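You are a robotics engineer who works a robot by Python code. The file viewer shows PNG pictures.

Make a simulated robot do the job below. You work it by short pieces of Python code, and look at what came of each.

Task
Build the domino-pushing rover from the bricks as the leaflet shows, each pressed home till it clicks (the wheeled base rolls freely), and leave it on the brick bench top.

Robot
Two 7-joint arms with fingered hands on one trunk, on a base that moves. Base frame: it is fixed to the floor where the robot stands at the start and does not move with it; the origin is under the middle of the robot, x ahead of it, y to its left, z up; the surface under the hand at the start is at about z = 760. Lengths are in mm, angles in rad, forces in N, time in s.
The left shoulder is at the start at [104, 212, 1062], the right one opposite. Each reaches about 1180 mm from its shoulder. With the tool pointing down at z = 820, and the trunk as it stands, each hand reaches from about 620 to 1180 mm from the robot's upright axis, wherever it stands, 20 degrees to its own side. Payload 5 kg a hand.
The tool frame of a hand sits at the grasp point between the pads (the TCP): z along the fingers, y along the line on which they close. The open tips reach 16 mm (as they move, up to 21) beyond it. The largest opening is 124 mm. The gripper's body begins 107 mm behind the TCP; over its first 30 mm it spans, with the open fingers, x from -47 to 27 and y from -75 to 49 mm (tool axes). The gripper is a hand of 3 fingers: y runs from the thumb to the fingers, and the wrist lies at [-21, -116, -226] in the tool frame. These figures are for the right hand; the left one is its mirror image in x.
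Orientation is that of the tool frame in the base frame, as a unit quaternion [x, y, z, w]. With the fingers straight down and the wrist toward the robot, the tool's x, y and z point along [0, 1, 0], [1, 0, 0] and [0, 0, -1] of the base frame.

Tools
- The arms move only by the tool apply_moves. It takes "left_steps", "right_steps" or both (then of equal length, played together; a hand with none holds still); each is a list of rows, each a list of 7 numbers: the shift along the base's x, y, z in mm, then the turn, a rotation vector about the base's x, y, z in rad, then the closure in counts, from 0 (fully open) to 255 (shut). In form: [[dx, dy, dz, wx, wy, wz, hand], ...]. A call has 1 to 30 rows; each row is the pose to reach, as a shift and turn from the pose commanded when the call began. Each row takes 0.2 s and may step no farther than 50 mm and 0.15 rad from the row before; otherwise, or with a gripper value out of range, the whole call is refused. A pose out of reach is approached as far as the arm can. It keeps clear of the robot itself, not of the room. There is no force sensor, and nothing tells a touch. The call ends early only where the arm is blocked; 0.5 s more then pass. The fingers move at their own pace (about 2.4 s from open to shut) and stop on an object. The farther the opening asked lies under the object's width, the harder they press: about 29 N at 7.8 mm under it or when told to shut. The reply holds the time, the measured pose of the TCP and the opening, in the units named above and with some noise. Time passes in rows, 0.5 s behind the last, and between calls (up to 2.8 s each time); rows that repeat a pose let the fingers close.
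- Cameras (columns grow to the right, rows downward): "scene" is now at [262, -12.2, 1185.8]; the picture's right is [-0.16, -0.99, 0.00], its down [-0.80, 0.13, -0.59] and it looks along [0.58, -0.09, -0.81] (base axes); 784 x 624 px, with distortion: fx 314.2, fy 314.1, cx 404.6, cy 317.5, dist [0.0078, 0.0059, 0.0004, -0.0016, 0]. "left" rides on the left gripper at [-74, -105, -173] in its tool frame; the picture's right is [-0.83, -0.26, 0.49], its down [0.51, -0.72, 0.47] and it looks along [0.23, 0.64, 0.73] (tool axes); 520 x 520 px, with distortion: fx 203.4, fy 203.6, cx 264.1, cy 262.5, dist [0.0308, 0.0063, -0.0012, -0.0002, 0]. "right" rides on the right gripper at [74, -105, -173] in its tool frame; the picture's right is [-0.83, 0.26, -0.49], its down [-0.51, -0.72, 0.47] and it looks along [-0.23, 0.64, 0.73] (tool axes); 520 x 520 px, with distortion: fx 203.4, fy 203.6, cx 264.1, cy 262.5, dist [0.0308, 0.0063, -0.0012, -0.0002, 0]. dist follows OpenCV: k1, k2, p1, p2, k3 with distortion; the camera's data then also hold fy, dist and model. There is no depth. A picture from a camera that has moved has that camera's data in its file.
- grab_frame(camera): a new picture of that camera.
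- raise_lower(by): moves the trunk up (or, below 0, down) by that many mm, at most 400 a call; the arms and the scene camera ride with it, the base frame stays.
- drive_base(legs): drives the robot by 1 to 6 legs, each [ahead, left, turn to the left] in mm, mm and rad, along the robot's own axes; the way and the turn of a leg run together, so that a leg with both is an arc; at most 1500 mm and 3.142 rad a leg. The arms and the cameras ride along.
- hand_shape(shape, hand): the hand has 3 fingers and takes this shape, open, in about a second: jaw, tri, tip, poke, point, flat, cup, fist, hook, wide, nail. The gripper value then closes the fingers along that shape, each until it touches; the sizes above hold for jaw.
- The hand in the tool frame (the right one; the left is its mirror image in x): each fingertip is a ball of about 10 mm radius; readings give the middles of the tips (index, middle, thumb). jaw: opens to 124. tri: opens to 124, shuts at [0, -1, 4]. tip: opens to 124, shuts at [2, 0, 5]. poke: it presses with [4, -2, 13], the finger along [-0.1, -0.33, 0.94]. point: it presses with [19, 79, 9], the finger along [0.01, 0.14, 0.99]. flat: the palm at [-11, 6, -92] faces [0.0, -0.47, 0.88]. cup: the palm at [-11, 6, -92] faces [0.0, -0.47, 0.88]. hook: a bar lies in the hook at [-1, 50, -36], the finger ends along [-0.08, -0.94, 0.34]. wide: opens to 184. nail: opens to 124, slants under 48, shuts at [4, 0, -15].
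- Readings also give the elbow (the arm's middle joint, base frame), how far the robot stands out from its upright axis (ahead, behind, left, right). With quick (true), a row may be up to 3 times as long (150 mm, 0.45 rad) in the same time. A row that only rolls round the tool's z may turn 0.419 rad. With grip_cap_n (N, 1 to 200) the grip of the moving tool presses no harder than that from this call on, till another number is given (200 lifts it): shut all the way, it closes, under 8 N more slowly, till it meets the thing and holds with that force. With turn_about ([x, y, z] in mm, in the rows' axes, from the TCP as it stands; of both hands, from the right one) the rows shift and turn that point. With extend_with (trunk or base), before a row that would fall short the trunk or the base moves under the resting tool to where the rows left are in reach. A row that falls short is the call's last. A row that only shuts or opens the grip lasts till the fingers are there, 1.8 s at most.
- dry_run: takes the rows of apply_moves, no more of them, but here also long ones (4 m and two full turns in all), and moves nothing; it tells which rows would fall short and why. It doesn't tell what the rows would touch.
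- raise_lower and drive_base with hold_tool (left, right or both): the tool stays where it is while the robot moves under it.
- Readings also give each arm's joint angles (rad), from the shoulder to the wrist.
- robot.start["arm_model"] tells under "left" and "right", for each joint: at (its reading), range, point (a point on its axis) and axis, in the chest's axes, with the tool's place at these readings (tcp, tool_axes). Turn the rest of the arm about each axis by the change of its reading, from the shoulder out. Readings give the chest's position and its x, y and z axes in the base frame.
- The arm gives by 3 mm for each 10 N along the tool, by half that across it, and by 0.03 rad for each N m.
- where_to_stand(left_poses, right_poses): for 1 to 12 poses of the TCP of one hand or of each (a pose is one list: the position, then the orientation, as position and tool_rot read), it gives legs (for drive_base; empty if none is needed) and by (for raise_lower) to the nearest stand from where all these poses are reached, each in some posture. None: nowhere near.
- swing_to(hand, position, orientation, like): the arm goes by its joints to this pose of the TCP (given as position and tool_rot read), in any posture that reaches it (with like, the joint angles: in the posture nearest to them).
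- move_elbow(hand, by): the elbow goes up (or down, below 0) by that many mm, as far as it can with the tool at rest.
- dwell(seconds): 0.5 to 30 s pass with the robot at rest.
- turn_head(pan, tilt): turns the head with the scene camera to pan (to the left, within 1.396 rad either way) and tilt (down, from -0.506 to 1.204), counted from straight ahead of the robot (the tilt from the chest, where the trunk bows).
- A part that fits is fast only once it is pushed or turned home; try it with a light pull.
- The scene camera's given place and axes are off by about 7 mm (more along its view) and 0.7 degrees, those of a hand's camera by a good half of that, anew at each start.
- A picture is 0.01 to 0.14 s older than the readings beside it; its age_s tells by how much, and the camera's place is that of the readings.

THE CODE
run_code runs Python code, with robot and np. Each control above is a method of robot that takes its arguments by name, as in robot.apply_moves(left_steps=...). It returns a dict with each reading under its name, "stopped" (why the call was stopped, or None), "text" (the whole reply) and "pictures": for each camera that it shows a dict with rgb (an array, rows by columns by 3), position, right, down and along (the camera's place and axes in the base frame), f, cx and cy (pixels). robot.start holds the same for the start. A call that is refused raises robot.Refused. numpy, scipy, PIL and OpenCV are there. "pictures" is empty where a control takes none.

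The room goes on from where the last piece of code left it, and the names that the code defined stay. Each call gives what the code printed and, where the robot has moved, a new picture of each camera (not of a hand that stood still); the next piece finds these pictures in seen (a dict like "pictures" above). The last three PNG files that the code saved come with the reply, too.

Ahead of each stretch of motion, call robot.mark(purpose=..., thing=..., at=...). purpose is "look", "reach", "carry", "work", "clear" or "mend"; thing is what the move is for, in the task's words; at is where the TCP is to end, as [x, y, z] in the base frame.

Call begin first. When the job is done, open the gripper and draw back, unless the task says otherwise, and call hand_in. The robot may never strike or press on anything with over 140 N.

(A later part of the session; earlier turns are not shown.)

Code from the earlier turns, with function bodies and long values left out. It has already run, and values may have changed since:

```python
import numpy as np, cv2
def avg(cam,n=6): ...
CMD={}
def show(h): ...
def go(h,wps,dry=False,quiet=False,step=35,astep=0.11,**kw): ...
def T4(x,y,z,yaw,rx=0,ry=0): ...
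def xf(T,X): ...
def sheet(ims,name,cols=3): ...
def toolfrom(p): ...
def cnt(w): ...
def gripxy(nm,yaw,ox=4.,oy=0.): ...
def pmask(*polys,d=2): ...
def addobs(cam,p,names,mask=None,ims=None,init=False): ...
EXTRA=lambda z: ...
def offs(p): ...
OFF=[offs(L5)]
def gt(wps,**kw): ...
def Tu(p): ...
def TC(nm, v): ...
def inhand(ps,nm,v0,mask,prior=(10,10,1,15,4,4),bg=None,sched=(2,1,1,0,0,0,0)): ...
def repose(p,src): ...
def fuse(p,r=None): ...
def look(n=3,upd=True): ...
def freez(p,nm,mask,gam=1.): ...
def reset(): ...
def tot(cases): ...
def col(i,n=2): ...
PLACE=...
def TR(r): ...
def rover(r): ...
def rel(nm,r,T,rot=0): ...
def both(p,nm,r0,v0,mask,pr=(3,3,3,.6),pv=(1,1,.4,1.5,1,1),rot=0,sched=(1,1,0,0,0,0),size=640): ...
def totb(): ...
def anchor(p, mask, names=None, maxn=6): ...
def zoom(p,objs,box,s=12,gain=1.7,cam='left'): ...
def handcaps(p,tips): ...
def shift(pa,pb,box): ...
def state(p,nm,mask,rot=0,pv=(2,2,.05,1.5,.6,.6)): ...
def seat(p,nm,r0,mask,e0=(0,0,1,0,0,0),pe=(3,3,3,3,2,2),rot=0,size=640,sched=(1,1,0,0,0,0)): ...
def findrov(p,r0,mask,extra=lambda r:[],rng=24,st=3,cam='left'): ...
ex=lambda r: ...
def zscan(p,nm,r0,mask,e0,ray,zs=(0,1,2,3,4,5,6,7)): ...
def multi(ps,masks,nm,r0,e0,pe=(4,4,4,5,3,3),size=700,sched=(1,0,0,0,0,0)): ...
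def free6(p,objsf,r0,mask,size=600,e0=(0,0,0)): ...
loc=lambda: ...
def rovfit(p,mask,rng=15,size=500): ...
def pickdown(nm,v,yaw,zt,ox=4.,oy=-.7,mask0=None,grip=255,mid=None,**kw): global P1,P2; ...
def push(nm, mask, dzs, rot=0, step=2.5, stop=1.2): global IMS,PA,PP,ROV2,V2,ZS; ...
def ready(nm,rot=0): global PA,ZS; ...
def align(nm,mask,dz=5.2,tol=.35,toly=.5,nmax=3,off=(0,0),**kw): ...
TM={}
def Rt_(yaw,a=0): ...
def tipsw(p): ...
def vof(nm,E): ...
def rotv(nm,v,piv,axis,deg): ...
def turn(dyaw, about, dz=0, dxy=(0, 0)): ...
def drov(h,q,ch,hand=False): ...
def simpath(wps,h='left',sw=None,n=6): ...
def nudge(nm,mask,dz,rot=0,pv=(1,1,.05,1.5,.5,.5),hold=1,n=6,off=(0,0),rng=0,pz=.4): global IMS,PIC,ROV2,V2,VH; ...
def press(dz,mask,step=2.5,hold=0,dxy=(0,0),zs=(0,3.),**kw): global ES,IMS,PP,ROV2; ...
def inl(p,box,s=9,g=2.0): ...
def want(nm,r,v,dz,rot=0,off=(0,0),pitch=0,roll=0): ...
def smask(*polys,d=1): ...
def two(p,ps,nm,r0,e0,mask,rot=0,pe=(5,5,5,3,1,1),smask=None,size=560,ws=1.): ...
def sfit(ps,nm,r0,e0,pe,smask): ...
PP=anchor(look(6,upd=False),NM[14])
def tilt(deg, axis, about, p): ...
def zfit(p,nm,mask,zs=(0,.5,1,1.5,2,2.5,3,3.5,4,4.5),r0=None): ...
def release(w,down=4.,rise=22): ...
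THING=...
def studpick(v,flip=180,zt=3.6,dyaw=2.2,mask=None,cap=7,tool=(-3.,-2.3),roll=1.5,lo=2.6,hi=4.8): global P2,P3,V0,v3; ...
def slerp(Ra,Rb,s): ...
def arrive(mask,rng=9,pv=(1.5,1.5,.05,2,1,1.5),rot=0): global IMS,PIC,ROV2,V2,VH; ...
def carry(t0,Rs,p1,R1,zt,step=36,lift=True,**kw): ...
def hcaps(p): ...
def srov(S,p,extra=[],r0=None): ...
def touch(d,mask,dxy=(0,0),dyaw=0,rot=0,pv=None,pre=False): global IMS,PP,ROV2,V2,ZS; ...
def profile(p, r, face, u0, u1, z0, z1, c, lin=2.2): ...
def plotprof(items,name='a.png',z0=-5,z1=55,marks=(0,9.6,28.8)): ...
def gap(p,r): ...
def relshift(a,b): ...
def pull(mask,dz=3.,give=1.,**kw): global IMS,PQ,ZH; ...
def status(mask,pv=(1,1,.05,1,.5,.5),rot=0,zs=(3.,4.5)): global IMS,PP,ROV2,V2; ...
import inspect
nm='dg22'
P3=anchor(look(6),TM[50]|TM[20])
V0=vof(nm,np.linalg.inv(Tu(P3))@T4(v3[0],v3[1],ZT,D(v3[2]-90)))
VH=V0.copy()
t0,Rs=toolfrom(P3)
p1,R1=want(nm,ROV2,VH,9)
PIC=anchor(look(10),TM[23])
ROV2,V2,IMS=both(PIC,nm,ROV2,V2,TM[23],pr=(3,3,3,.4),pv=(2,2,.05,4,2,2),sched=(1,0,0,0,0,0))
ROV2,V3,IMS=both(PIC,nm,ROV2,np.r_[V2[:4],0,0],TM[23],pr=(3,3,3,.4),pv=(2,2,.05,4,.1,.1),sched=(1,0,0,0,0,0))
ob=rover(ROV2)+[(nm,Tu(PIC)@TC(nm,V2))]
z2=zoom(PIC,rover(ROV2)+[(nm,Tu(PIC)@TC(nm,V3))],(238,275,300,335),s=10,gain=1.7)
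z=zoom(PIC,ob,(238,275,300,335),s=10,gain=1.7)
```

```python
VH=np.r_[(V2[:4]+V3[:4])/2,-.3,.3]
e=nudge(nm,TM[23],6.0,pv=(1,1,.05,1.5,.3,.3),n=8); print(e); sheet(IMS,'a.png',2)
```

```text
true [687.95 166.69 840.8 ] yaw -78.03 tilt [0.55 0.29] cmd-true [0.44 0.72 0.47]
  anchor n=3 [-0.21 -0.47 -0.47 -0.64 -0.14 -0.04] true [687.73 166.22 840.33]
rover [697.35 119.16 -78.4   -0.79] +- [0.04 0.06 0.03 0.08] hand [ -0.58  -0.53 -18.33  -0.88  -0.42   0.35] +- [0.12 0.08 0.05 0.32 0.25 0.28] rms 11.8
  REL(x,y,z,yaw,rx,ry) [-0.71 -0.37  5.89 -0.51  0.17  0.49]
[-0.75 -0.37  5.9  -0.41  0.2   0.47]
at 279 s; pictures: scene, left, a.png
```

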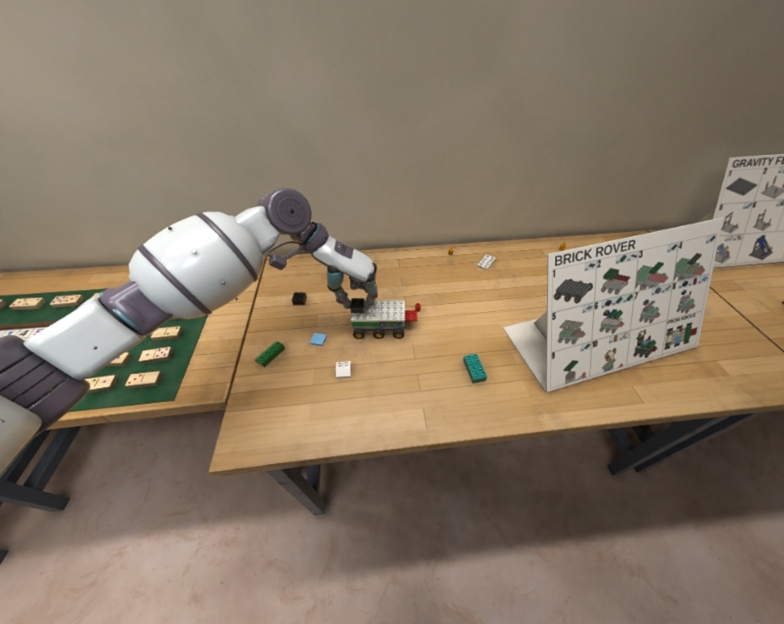

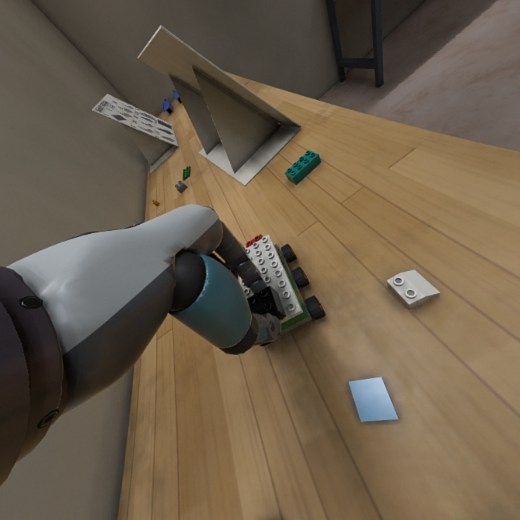

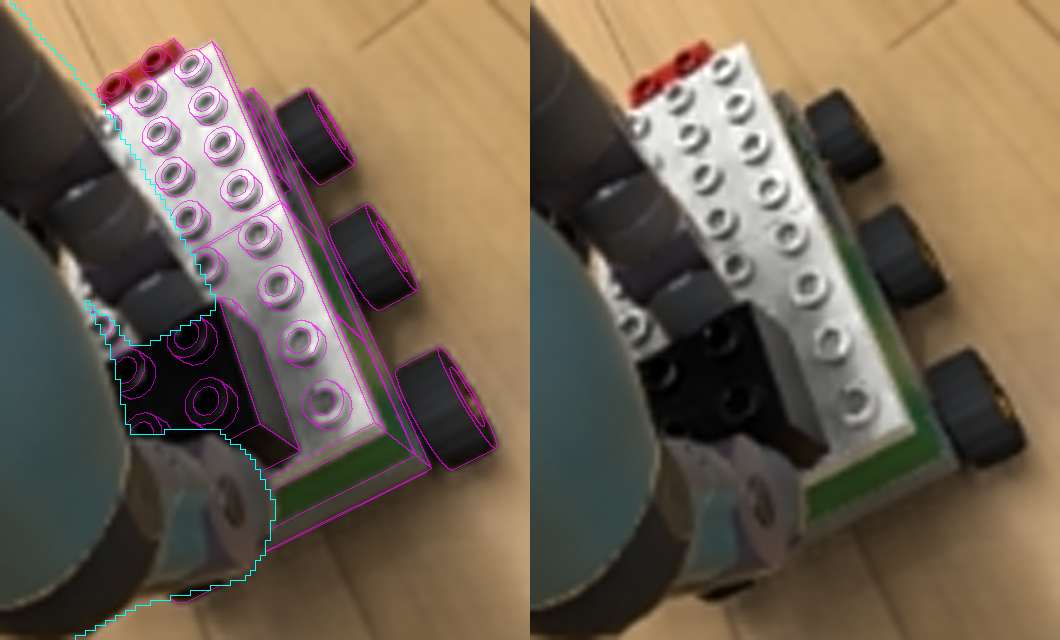

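```python
touch(5.0,TM[23],dxy=(.75,.37),dyaw=.4,pv=(.7,.7,.05,1,.3,.3),pre=True)
```

```text
true [688.85 165.82 838.99] yaw -78.01 tilt [0.59 0.2 ] cmd-true [ 0.05  0.94 -2.72]
  anchor n=3 [-0.49  0.2  -0.93 -0.31 -0.17  0.14] true [688.35 166.02 838.06]
rover [697.16 119.84 -78.45  -0.63] +- [0.04 0.06 0.03 0.07] hand [ -0.71  -0.53 -18.33  -0.43  -0.44   0.35] +- [0.11 0.08 0.05 0.36 0.26 0.29] rms 11.9
  REL(x,y,z,yaw,rx,ry) [0.21 0.22 3.46 0.01 0.18 0.4 ]
   force about -1 N
rover [697.13 119.87 -78.45  -0.59] SEAT dg22 [ 0.54  0.35  3.   -0.1  -0.01  0.01] +- [0.11 0.09 0.02 0.35 0.1  0.1 ] rms 11.8
rover [697.13 119.88 -78.45  -0.57] SEAT dg22 [-0.39 -0.19  4.5   0.06 -0.01  0.  ] +- [0.11 0.09 0.02 0.36 0.1  0.1 ] rms 11.9
at 281 s; pictures: scene, a.png
```

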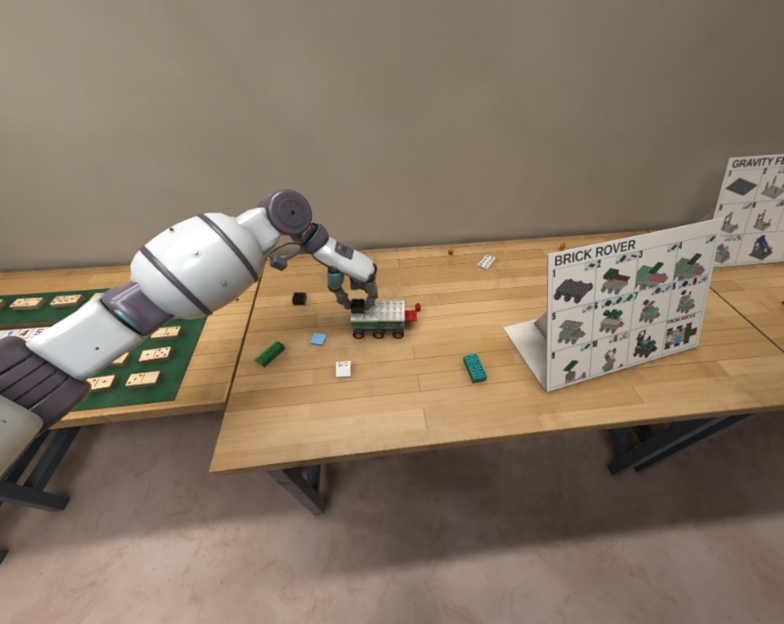

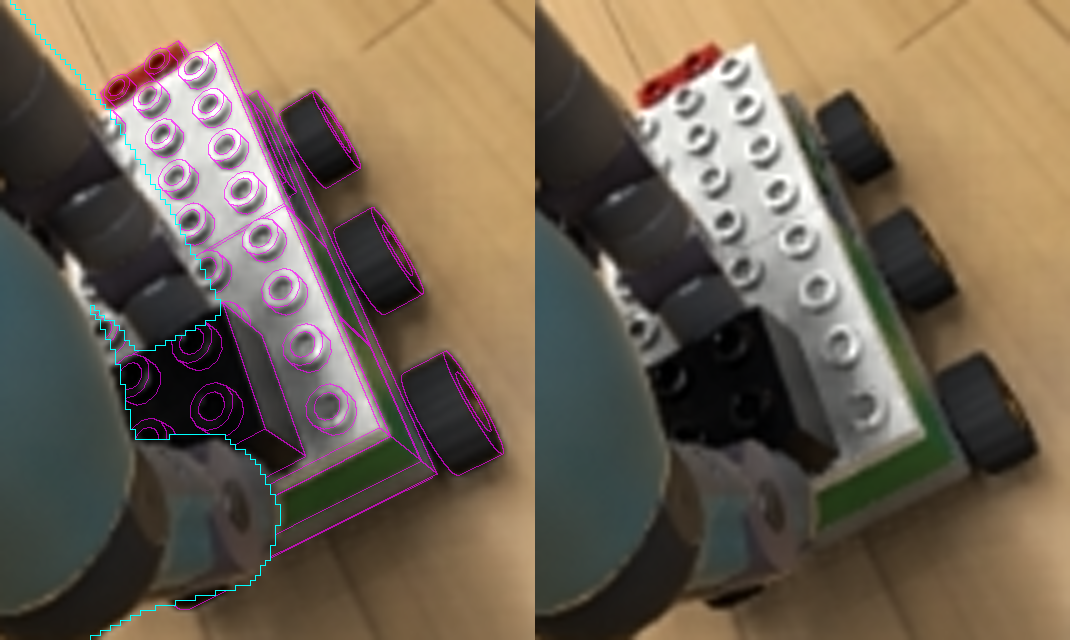

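```python
press(10,TM[23],2.5,hold=1); zfit(PP,nm,TM[23]); sheet(IMS,'a.png',2)
ROV2,V2,IMS=both(PP,nm,ROV2,VH,TM[23],pr=(3,3,3,.3),pv=(.7,.7,3,1,2,2))
```

```text
true [689.47 163.93 838.74] yaw -77.97 tilt [ 0.82 -0.56] cmd-true [ -0.58   2.82 -12.46]
  anchor n=3 [-0.68  0.15 -1.26 -0.15 -0.17  0.29] true [688.8  164.08 837.49]
  roll search [(0.22, 1.5), (0.267, 0.0), (0.278, 3.0), (0.31, -1.5)]
rover [697.56 117.93 -78.41  -0.53] SEAT dg22 [ 0.01 -0.01  3.17 -0.1  -0.1   0.02] +- [0.05 0.05 0.22 0.24 0.27 0.29] rms 13.1
rover [697.57 117.91 -78.41  -0.55] SEAT dg22 [ 0.   -0.    3.38 -0.06 -0.09 -0.03] +- [0.05 0.04 0.24 0.25 0.26 0.29] rms 13.0
   hand z 837.49, force about 31 N, w 23.8 tips [[-2.0, 21.2, 5.2], [11.7, -2.4, -71.2], [-0.4, -24.4, 4.6]]
   zfit [0.38 0.35 0.31 0.27 0.24 0.2  0.18 0.17 0.19 0.22] -> 3.32
rover [697.57 117.92 -78.42  -0.53] +- [0.04 0.06 0.04 0.08] hand [ -0.28  -0.55 -18.79  -0.92  -1.33  -0.14] +- [0.36 0.16 0.53 0.43 0.51 1.  ] rms 13.0
  REL(x,y,z,yaw,rx,ry) [ 1.    0.12  2.33 -0.46 -0.63 -0.88]
at 282 s; pictures: scene, a.png
```

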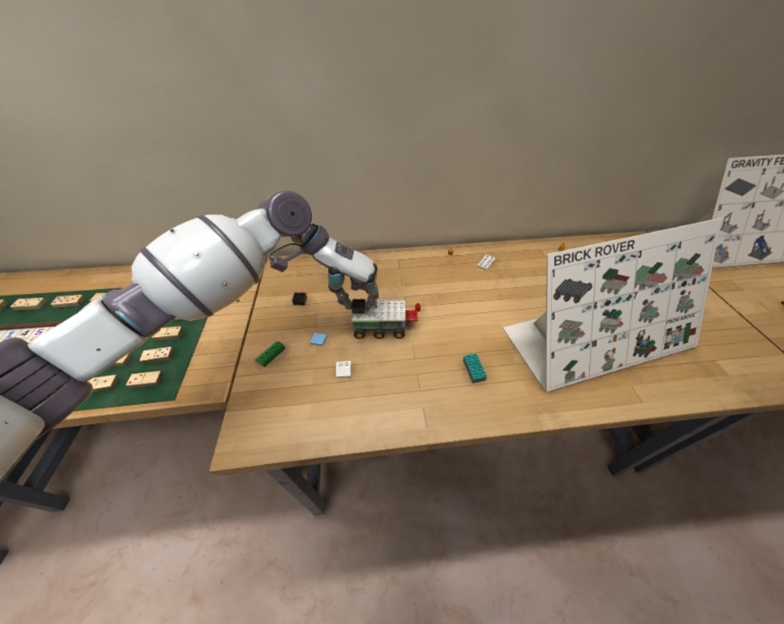

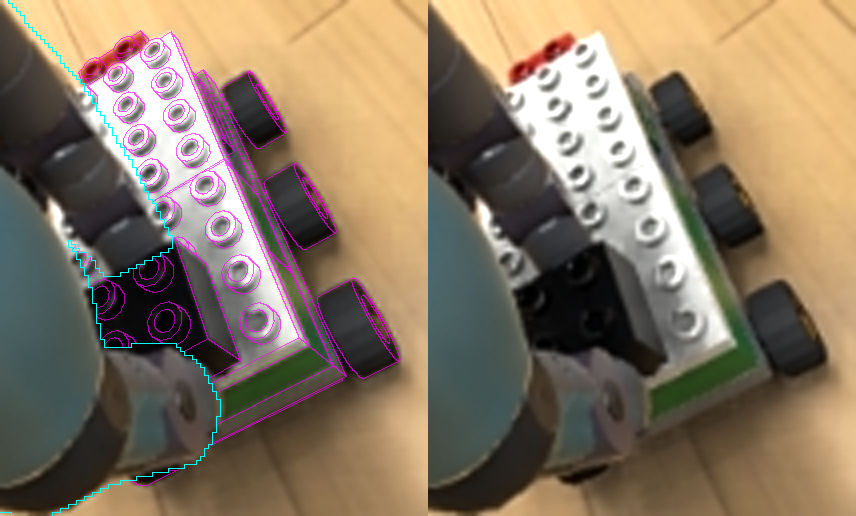

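```python
press(4.5,TM[23],2.3,hold=1); zfit(PP,nm,TM[23]); sheet(IMS,'a.png',2)
ROV2,V2,IMS=both(PP,nm,ROV2,VH,TM[23],pr=(3,3,3,.3),pv=(.7,.7,3,1,2,2))
```

```text
true [689.89 164.28 838.18] yaw -77.64 tilt [ 0.73 -0.97] cmd-true [ -0.99   2.48 -16.4 ]
  anchor n=3 [-1.4  -0.   -1.01 -0.31 -0.07  0.06] true [688.5  164.28 837.17]
  roll search [(0.25, -1.5), (0.25, 0.0), (0.298, -3.0), (0.319, -4.5)]
rover [697.52 118.3  -78.39  -0.39] SEAT dg22 [-0.   -0.01  3.35 -0.24 -0.18 -0.01] +- [0.05 0.05 0.24 0.23 0.26 0.28] rms 13.1
rover [697.54 118.24 -78.39  -0.46] SEAT dg22 [-0.   -0.01  3.48 -0.2  -0.09 -0.02] +- [0.05 0.05 0.23 0.23 0.26 0.29] rms 13.1
   hand z 837.17, force about 45 N, w 23.9 tips [[-2.0, 21.2, 5.2], [11.7, -2.4, -71.2], [-0.5, -23.6, 3.7]]
   zfit [0.38 0.34 0.31 0.26 0.23 0.2  0.19 0.19 0.21 0.23] -> 3.19
rover [697.59 118.16 -78.38  -0.54] +- [0.04 0.06 0.04 0.08] hand [ -0.83  -0.45 -17.53  -1.57  -1.23  -0.43] +- [0.32 0.22 0.63 0.35 0.51 0.9 ] rms 13.1
  REL(x,y,z,yaw,rx,ry) [ 0.59 -0.12  3.27 -0.83 -0.68 -1.56]
at 282 s; pictures: scene, a.png
```

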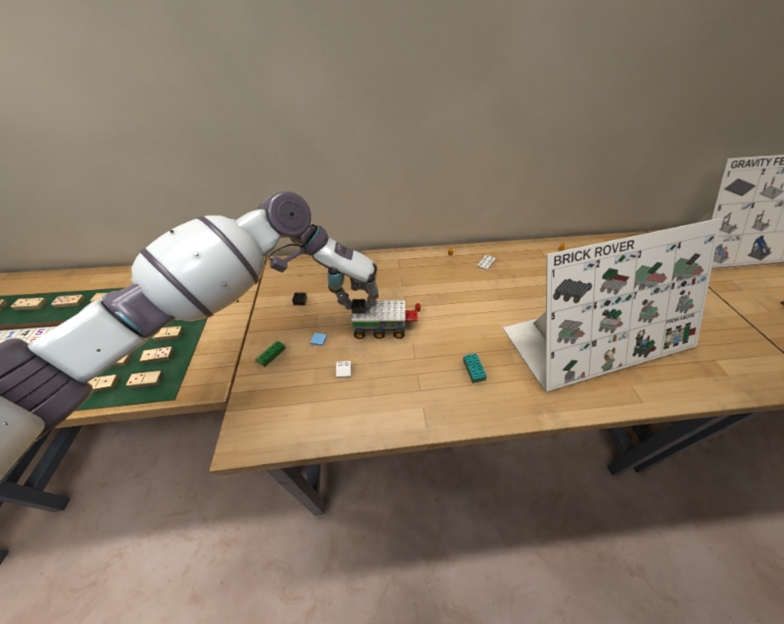

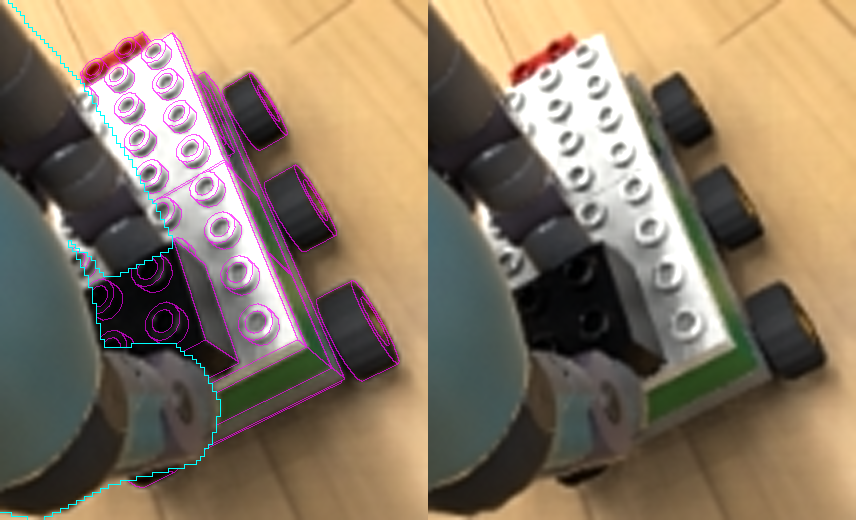

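```python
S=avg('scene',24)
z=zoom(S,rover(ROV2)+[(nm,TR(ROV2)@T4(*PLACE[nm],0)@T4(0,0,3.3,0))],(338,280,398,342),s=13,gain=1.7,cam='scene'); sheet(z,'a.png',2)
```

```text
at 282 s; pictures: a.png
```

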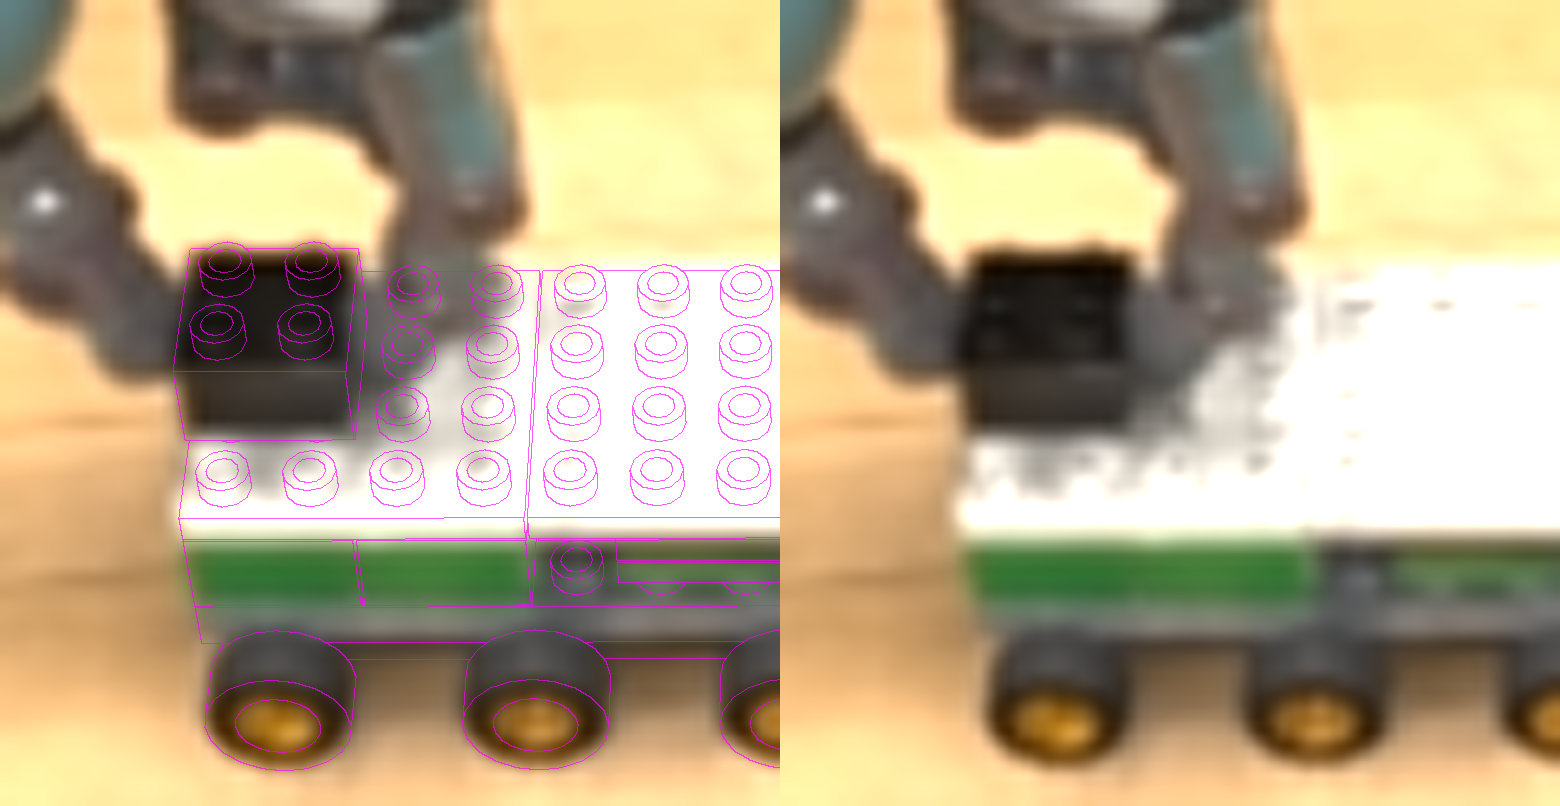

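```python
def smask(polys,box,s):
    M=np.zeros((624,784),np.uint8)
    for P_ in polys: cv2.fillPoly(M,[np.round((np.array(P_)/s+np.array(box[:2])-.5)*16).astype(np.int32)],1,8,4)
    return M
SM=smask([[(0,0),(100,0),(170,230),(178,290),(172,385),(100,395),(0,330)],[(150,0),(540,0),(545,260),(470,350),(425,400),(362,400),(360,260),(350,160),(160,160)]],(338,280),13)
for z0 in (3.3,4.4):
    x,im=sfit(S,nm,ROV2,(0,0,z0,0,0,0),(3,3,.02,.3,.1,.1),SM)
    r_,e_,_=seat(PP,nm,ROV2,TM[23],e0=(0,0,z0,0,0,0),pe=(3,3,.02,3,.1,.1),sched=(1,0,0,0,0,0))
sheet(im,'a.png')
# same fits in linear light
def lin(p,g=2.2):
    q=dict(p); q['rgb']=255*(np.asarray(p['rgb'],np.float32)/255)**g; return q
for z0 in (3.3,4.4):
    x,im=sfit(lin(S),nm,ROV2,(0,0,z0,0,0,0),(3,3,.02,.3,.1,.1),SM)
    r_,e_,_=seat(lin(PP),nm,ROV2,TM[23],e0=(0,0,z0,0,0,0),pe=(3,3,.02,3,.1,.1),sched=(1,0,0,0,0,0))
```

```text
scene rover [698.4  118.28 -78.8   -0.15] REL [-0.21 -1.65  3.3   0.12 -0.   -0.01] +- [0.26 0.28 0.02 0.29 0.1  0.1 ] 12.43874
rover [697.55 118.2  -78.35  -0.48] SEAT dg22 [ 0.16  0.11  3.3  -0.73 -0.02 -0.01] +- [0.16 0.1  0.02 0.36 0.1  0.1 ] rms 13.1
scene rover [698.27 118.29 -78.75  -0.01] REL [ 0.07 -2.58  4.4   0.1  -0.02 -0.01] +- [0.25 0.3  0.02 0.28 0.1  0.1 ] 12.438752
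rover [697.53 118.22 -78.35  -0.45] SEAT dg22 [-0.54 -0.29  4.4  -0.54 -0.02 -0.01] +- [0.19 0.09 0.02 0.4  0.1  0.1 ] rms 13.1
scene rover [698.11 118.57 -79.09   0.1 ] REL [-0.34 -1.28  3.3   0.08  0.   -0.  ] +- [0.37 0.4  0.02 0.29 0.1  0.1 ] 10.448334
rover [697.56 118.14 -78.35  -0.53] SEAT dg22 [ 0.08 -0.04  3.3  -5.15  0.01 -0.  ] +- [0.18 0.17 0.02 0.78 0.1  0.1 ] rms 7.2
scene rover [698.01 118.6  -79.02   0.12] REL [-0.11 -2.15  4.4   0.06  0.   -0.  ] +- [0.37 0.35 0.02 0.29 0.1  0.1 ] 10.39526
rover [697.57 118.12 -78.36  -0.55] SEAT dg22 [-0.59 -0.42  4.4  -4.21  0.01 -0.  ] +- [0.16 0.17 0.02 0.76 0.1  0.1 ] rms 7.2
at 282 s; pictures: a.png
```

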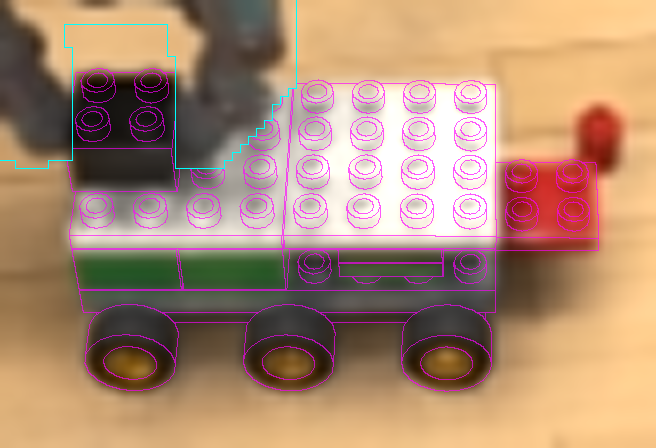

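```python
P_=anchor(look(16,upd=False),TM[23])
r_,e_,_=seat(P_,nm,ROV2,TM[23],e0=(0,0,3.4,0,0,0),pe=(3,3,.02,3,3,3),sched=(1,0,0,0,0,0))
ob=rover(r_)+[(nm,TR(r_)@T4(*PLACE[nm],0)@T4(0,0,3.4,0))]
z=zoom(lin(P_,.6),ob,(242,280,298,332),s=15,gain=1.3); sheet(z,'a.png',2)
```

```text
true [689.89 164.28 838.18] yaw -77.64 tilt [ 0.73 -0.97] cmd-true [ -0.99   2.48 -16.4 ]
  anchor n=3 [-1.4  -0.   -1.01 -0.31 -0.07  0.05] true [688.49 164.27 837.17]
rover [697.55 118.19 -78.35  -0.5 ] SEAT dg22 [ 0.21 -0.03  3.4  -0.91 -0.74 -1.5 ] +- [0.17 0.1  0.02 0.36 0.51 1.02] rms 13.1
at 282 s; pictures: a.png
```

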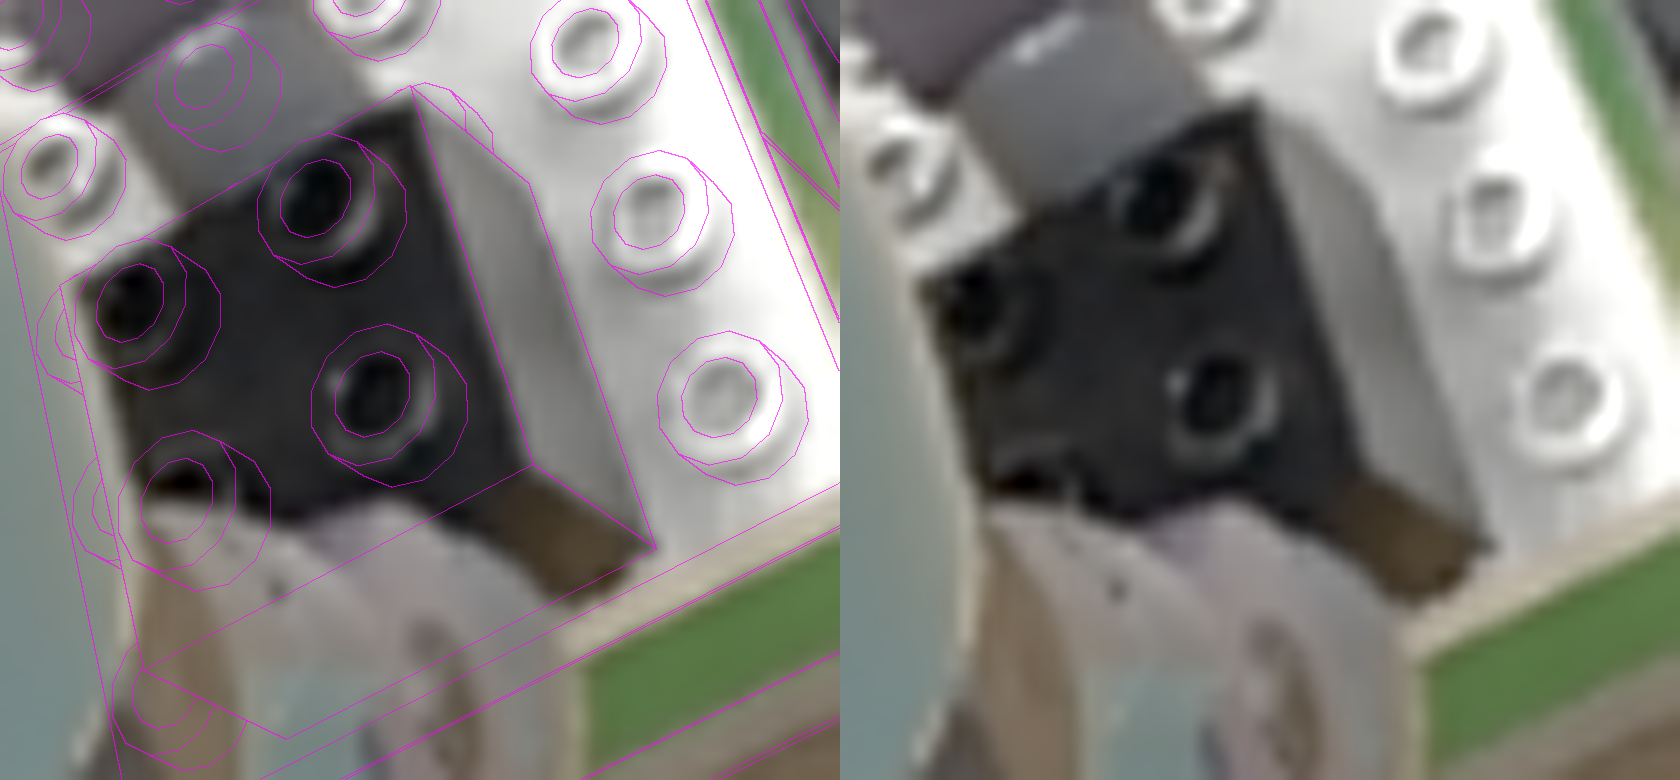

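```python
VH=np.array([-.68,-.53,-18.33,-.6,-.4,.3])
p0,R0=CMD['left']; robot.mark(purpose='mend',thing=THING[nm],at=[688.5,165.5,839.5])
go('left',[(np.r_[p0[:2],840.6],None,None,7),(None,None,None)],quiet=True)
PIC=anchor(look(8),TM[23]); OFF[0]=offs(PIC)
ROV2=findrov(PIC,ROV2,TM[23],lambda r:[(nm,Tu(PIC)@TC(nm,VH))],rng=4.5,st=1.5)
ROV2,V2,IMS=both(PIC,nm,ROV2,VH,TM[23],pr=(3,3,3,.4),pv=(1,1,.05,1.5,1,1)); sheet(IMS,'a.png',2)
```

```text
true [689.6  166.39 842.67] yaw -77.73 tilt [0.29 0.14] cmd-true [-0.7   0.36 -2.07]
  anchor n=3 [-1.07 -0.3  -0.9  -0.32 -0.08 -0.21] true [688.53 166.1  841.77]
  roll search [(0.219, -3.0), (0.249, -4.5), (0.281, -1.5), (0.381, 0.0)]
rover [697.43 120.42 -79.12  -0.45] +- [0.04 0.06 0.03 0.08] hand [ -0.27   0.37 -18.33  -3.11  -0.1    0.15] +- [0.12 0.08 0.05 0.35 0.4  0.66] rms 11.7
  REL(x,y,z,yaw,rx,ry) [ 1.14  0.32  7.01 -1.74  0.2   0.21]
at 284 s; pictures: scene, left, a.png
```

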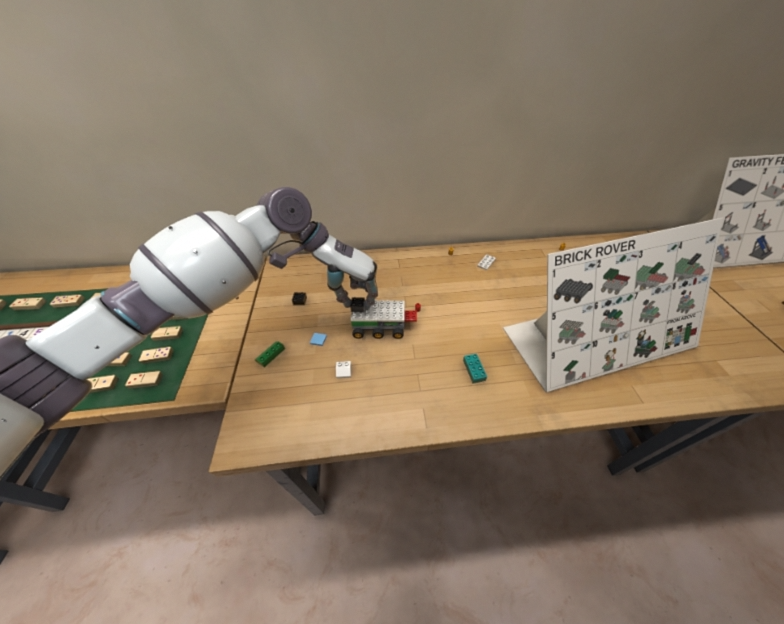

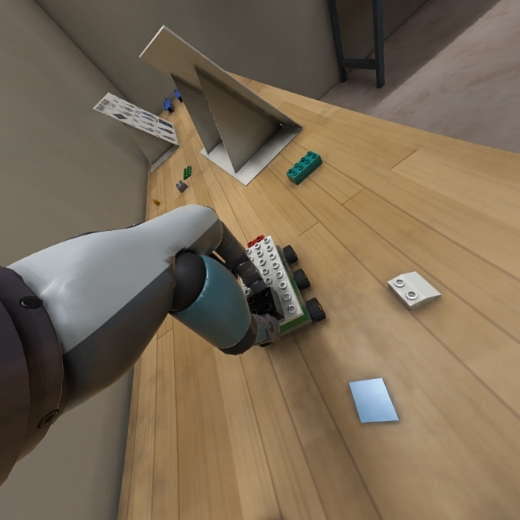

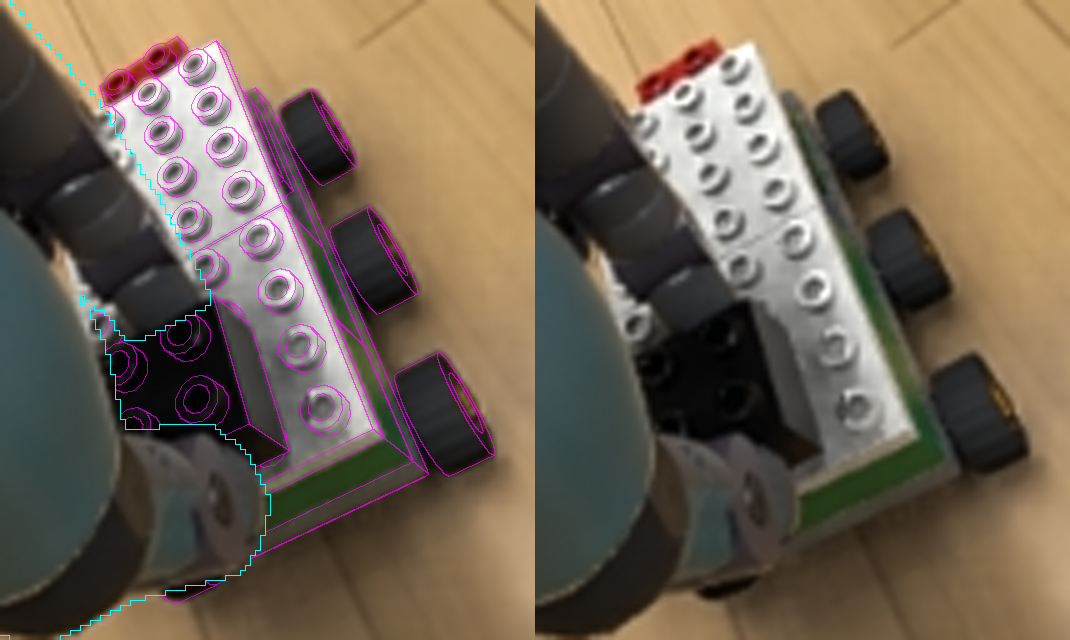

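```python
VH=np.r_[V2[:3]+.9*np.array([-.62,-.38,1]),V2[3:]]
e=nudge(nm,TM[23],5.7,pv=(1,1,.05,1.5,.5,.5),n=8); print(e); sheet(IMS,'a.png',2)
```

```text
true [689.31 166.88 840.9 ] yaw -76.10 tilt [ 0.35 -0.32] cmd-true [-0.41  0.55 -2.51]
  anchor n=3 [-0.45 -0.14 -1.21 -0.26 -0.2   0.18] true [688.86 166.73 839.7 ]
rover [697.49 120.01 -79.23  -0.48] +- [0.04 0.06 0.03 0.08] hand [ -1.28   0.26 -17.43  -3.14   0.13   0.34] +- [0.11 0.09 0.05 0.35 0.35 0.44] rms 12.4
  REL(x,y,z,yaw,rx,ry) [-0.74  0.55  5.85  0.    0.41 -0.05]
[-0.62  0.49  5.85  0.01  0.35 -0.1 ]
at 284 s; pictures: scene, a.png
```

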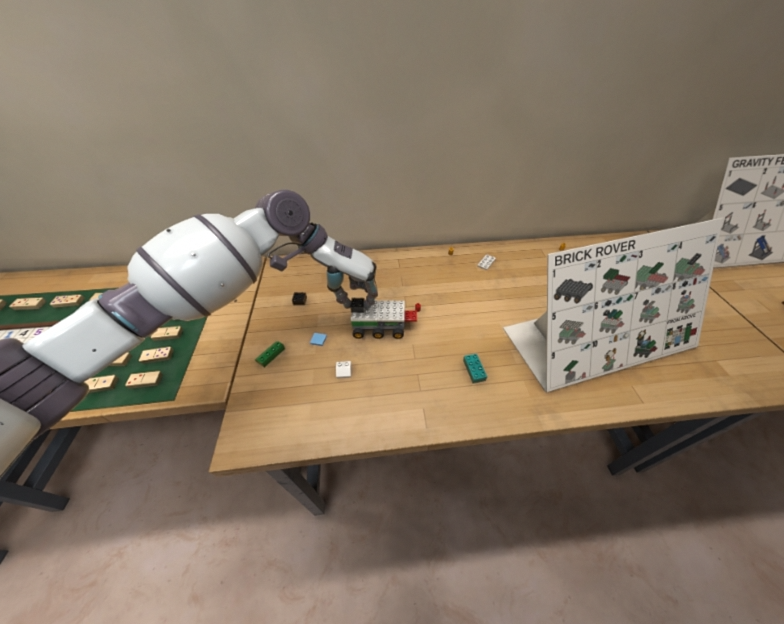

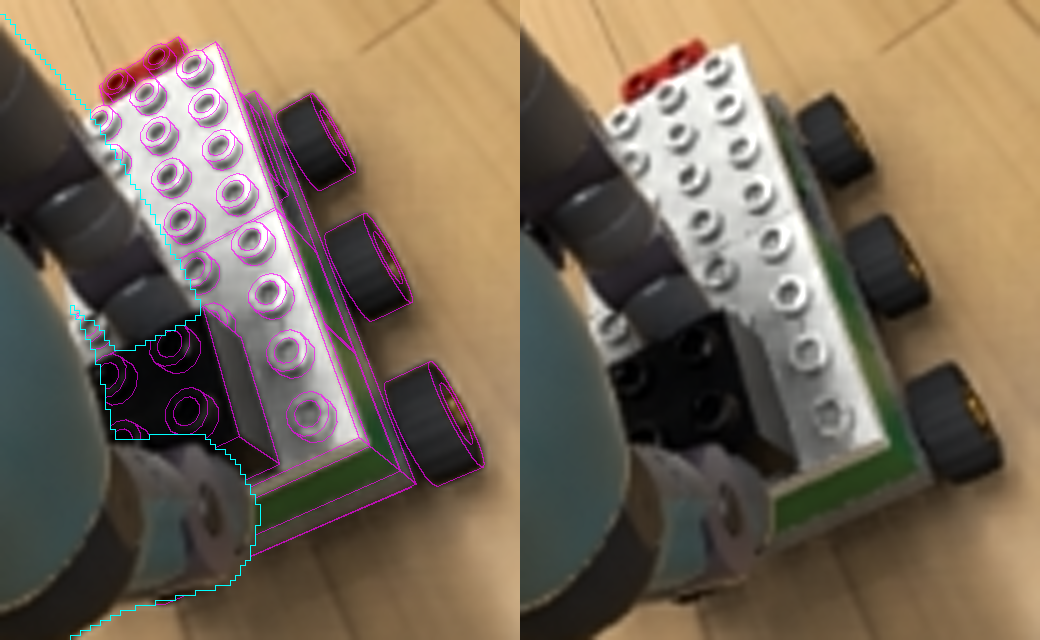

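```python
touch(4.0,TM[23],dxy=(.6,-.4),dyaw=0,pv=(.7,.7,.05,1,.3,.3),pre=True); show('left')
```

```text
true [688.93 165.14 839.31] yaw -76.10 tilt [ 0.35 -0.33] cmd-true [-0.31  1.62 -4.92]
  anchor n=3 [-0.02 -0.35 -1.41 -0.23 -0.33  0.11] true [688.91 164.79 837.9 ]
rover [697.53 119.55 -79.21  -0.45] +- [0.04 0.06 0.03 0.08] hand [ -1.1    0.12 -17.43  -2.71   0.12   0.42] +- [0.12 0.09 0.05 0.36 0.26 0.28] rms 12.0
  REL(x,y,z,yaw,rx,ry) [0.9  0.17 4.02 0.41 0.39 0.02]
   force about 5 N
rover [697.55 119.52 -79.21  -0.5 ] SEAT dg22 [1.53 0.44 3.   0.42 0.01 0.01] +- [0.11 0.09 0.02 0.36 0.1  0.1 ] rms 12.1
rover [697.54 119.53 -79.2   -0.48] SEAT dg22 [ 0.56 -0.09  4.5   0.75  0.01  0.01] +- [0.11 0.09 0.02 0.38 0.1  0.1 ] rms 12.2
left t 285.3 pos [688.9 165.5 839.1] err [ 0.29 -1.26  4.71] yaw -76.1 rerr(deg) [-0.17 -0.14 -0.15] w 23.7 q [ 1.17  0.82 -0.73  1.63  1.5  -1.26 -0.83] elb [287.5, 481.5, 1012.7] tips [[-1.6, 21.9, 4.8], [11.7, -2.4, -71.2], [-0.6, -22.6, 2.8]]
at 285 s; pictures: scene, a.png
```

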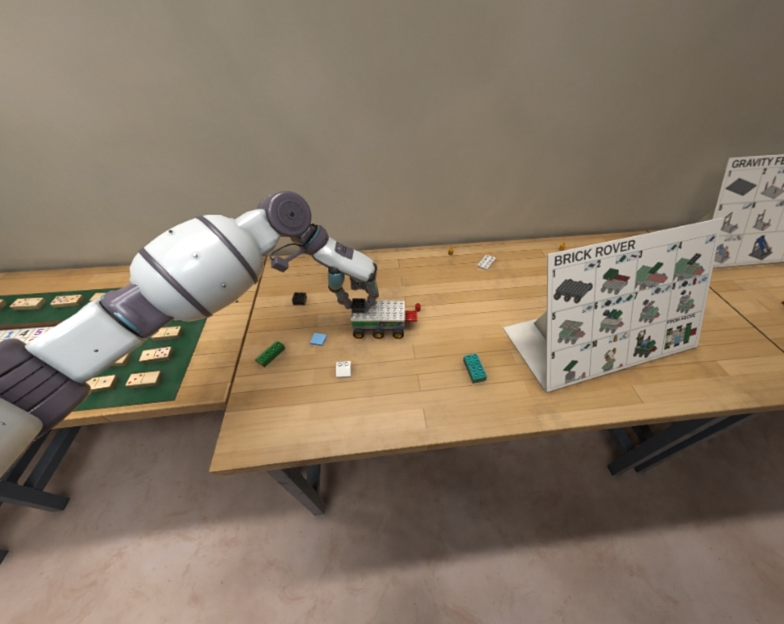

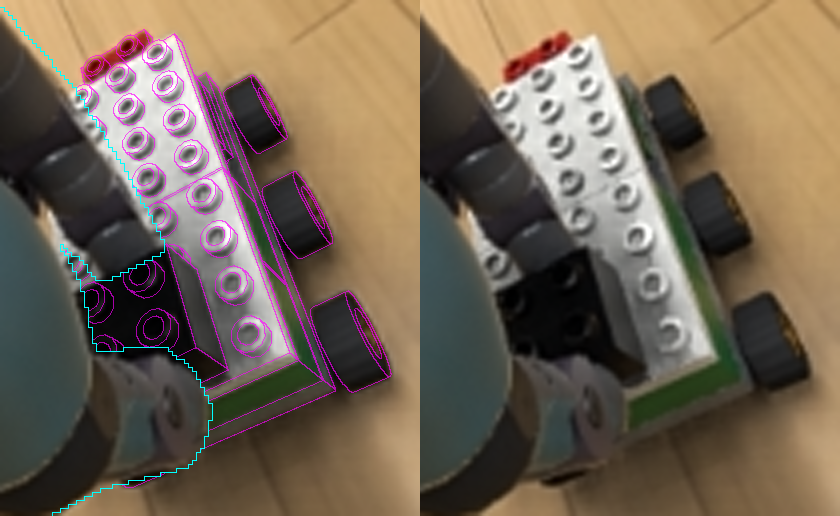

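```python
S2=avg('scene',24)
for z0 in (4.3,):
    x,im=sfit(S2,nm,ROV2,(0,0,z0,0,0,0),(3,3,.02,.3,.1,.1),SM)
    x,im1=sfit(S,nm,ROV2,(0,0,z0,0,0,0),(3,3,.02,.3,.1,.1),SM)
    for g in (1,.6,1.5):
        r_,e_,_=seat(lin(PP,g),nm,ROV2,TM[23],e0=(0,0,z0,0,0,0),pe=(3,3,.02,1,.1,.1),sched=(1,0,0,0,0,0))
        r_,e_,_=seat(lin(P_,g),nm,r_+[0,-1.3,.8,0],TM[23],e0=(0,0,z0,0,0,0),pe=(3,3,.02,1,.1,.1),sched=(1,1,0,0,0,0,0))
z=zoom(S2,rover(x[:4])+[(nm,TR(x[:4])@T4(*PLACE[nm],0)@T4(0,0,4.3,0))],(344,290,384,342),s=15,gain=1.0,cam='scene'); sheet(z,'a.png',2)
```

```text
scene rover [698.25 119.42 -79.38  -0.23] REL [ 0.67 -0.48  4.3   0.07 -0.   -0.  ] +- [0.27 0.24 0.02 0.28 0.1  0.1 ] 12.5783205
scene rover [698.2  118.29 -78.71  -0.03] REL [ 0.06 -2.43  4.3   0.08 -0.01 -0.01] +- [0.25 0.28 0.02 0.28 0.1  0.1 ] 12.344077
rover [697.54 119.54 -79.2   -0.48] SEAT dg22 [0.74 0.01 4.3  0.47 0.01 0.01] +- [0.12 0.1  0.02 0.34 0.1  0.1 ] rms 12.2
rover [697.55 118.2  -78.36  -0.48] SEAT dg22 [-0.39 -0.27  4.3  -0.52 -0.01 -0.  ] +- [0.19 0.09 0.02 0.39 0.1  0.1 ] rms 13.1
rover [697.55 119.52 -79.2   -0.5 ] SEAT dg22 [ 0.69  0.05  4.3   0.73 -0.01  0.04] +- [0.09 0.08 0.02 0.28 0.1  0.1 ] rms 12.8
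rover [697.61 118.11 -78.36  -0.6 ] SEAT dg22 [-0.71 -0.19  4.3  -0.26 -0.04 -0.  ] +- [0.13 0.08 0.02 0.29 0.1  0.1 ] rms 14.0
rover [697.54 119.54 -79.2   -0.48] SEAT dg22 [ 0.8  -0.11  4.3   0.16  0.02  0.  ] +- [0.16 0.12 0.02 0.45 0.1  0.1 ] rms 10.1
rover [697.54 118.19 -78.36  -0.5 ] SEAT dg22 [ 0.28 -0.29  4.3  -0.72 -0.01 -0.  ] +- [0.24 0.12 0.02 0.44 0.1  0.1 ] rms 10.7
at 285 s; pictures: a.png
```

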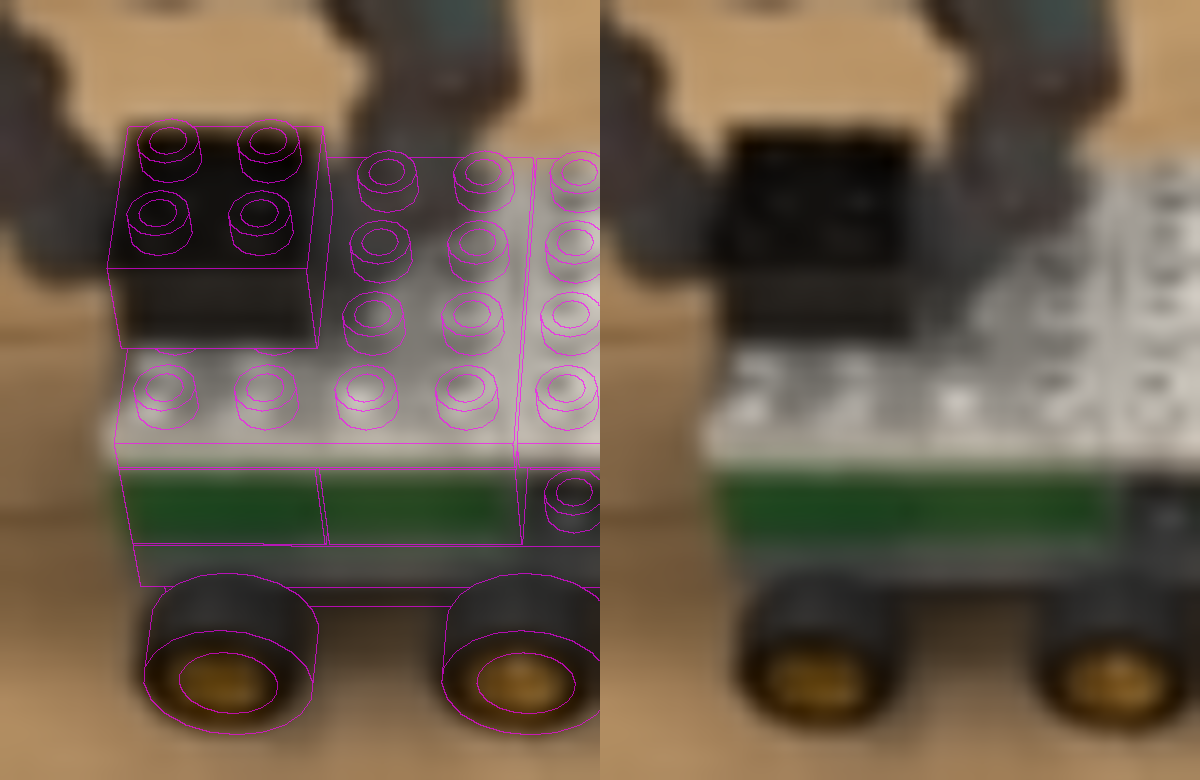

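```python
VH=np.array([-1.1,.15,-17.43,-2.9,.1,.35])
def hop(up,dxy,mask,dyaw=0,pv=(.7,.7,.05,1,.3,.3),rot=0):
    global PIC,ROV2,V2,IMS
    PIC=PP; p0,R0=CMD['left']; p1,R1=turn(dyaw,xf(TR(ROV2),PLACE[nm]),up,dxy)
    robot.mark(purpose='mend',thing=THING[nm],at=[float(x) for x in toolfrom(PP)[0]])
    go('left',[(p0+[0,0,up],None,None,7),(p1,R1,None),(None,None,None)],quiet=True)
    PIC=anchor(look(8),mask); OFF[0]=offs(PIC)
    ROV2=findrov(PIC,ROV2,mask,lambda r:[(nm,Tu(PIC)@TC(nm,VH))],rng=3,st=1.5)
    ROV2,V2,IMS=both(PIC,nm,ROV2,VH,mask,pr=(3,3,3,.4),pv=pv,rot=rot); sheet(IMS,'a.png',2)
hop(3.6,(-.7,0),TM[23],dyaw=-.4)
```

```text
true [689.56 166.65 838.8 ] yaw -76.08 tilt [ 0.25 -0.32] cmd-true [-1.09  0.79 -0.81]
  anchor n=3 [-0.2  -0.67 -0.89 -0.43 -0.23 -0.11] true [689.36 165.98 837.91]
  roll search [(0.205, -1.5), (0.21, 0.0), (0.257, -3.0), (0.339, 1.5)]
rover [697.89 119.68 -79.46  -0.81] +- [0.04 0.06 0.03 0.08] hand [ -1.43   0.   -17.43  -2.85   0.04   0.45] +- [0.1  0.09 0.05 0.32 0.26 0.29] rms 11.9
  REL(x,y,z,yaw,rx,ry) [-0.46  0.06  4.4   0.53  0.2   0.07]
at 286 s; pictures: scene, a.png
```

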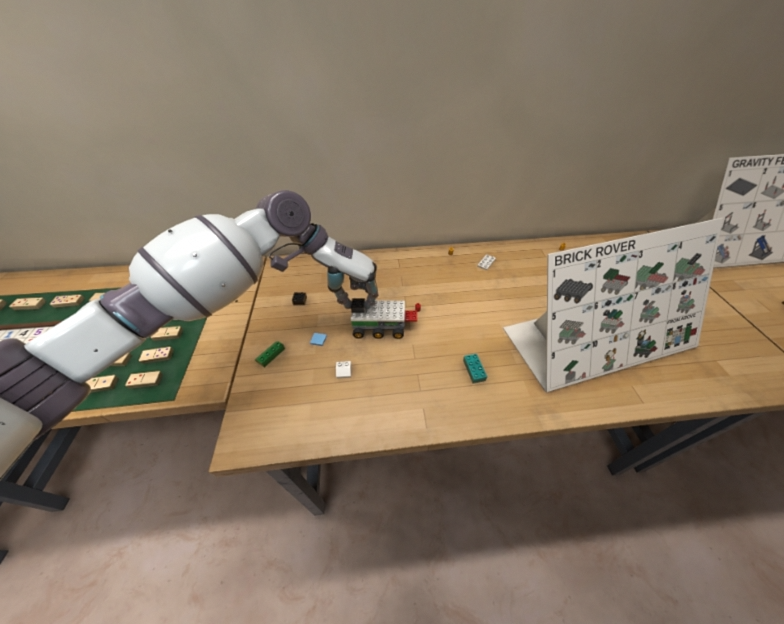

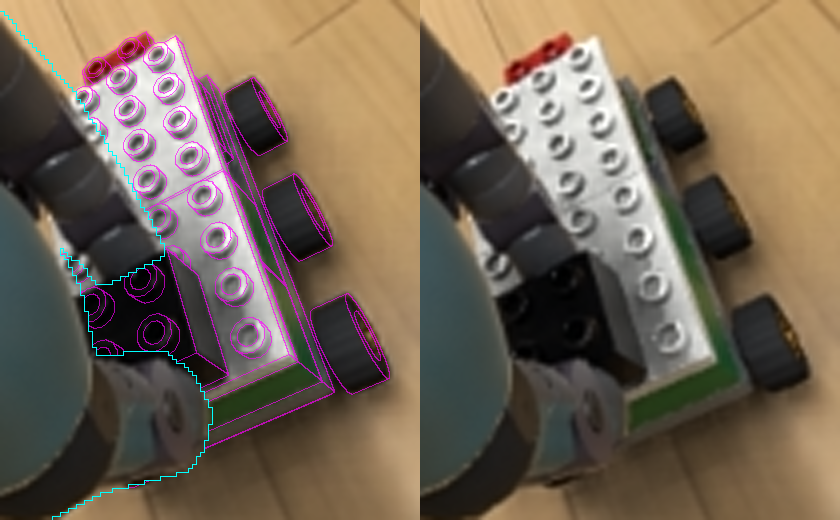

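```python
touch(4.0,TM[23],pv=(.3,.3,.05,1,.3,.3)); show('left')
```

```text
true [689.44 166.86 838.19] yaw -76.13 tilt [ 0.36 -0.43] cmd-true [-0.97  0.58 -4.2 ]
  anchor n=3 [-0.31 -0.53 -0.8  -0.46 -0.18  0.14] true [689.14 166.33 837.39]
rover [697.76 120.05 -79.44  -0.81] +- [0.04 0.06 0.03 0.07] hand [ -1.24  -0.07 -17.43  -2.82   0.2    0.43] +- [0.1  0.09 0.05 0.34 0.26 0.29] rms 11.7
  REL(x,y,z,yaw,rx,ry) [-0.23 -0.02  3.87  0.49  0.45 -0.08]
   force about 5 N
rover [697.76 120.06 -79.43  -0.8 ] SEAT dg22 [0.28 0.13 3.   0.45 0.01 0.01] +- [0.1  0.09 0.02 0.34 0.1  0.1 ] rms 11.7
rover [697.74 120.08 -79.43  -0.78] SEAT dg22 [-0.69 -0.4   4.5   0.6   0.02  0.  ] +- [0.1  0.1  0.02 0.35 0.1  0.1 ] rms 11.7
left t 287.0 pos [689.8 166.8 838.4] err [ 1.33 -0.64  4.41] yaw -76.1 rerr(deg) [-0.28 -0.15  0.25] w 23.5 q [ 1.17  0.82 -0.73  1.63  1.5  -1.26 -0.83] elb [288.3, 482.8, 1013.6] tips [[-1.6, 21.9, 4.8], [11.7, -2.4, -71.2], [-0.6, -22.6, 2.8]]
at 287 s; pictures: scene, a.png
```

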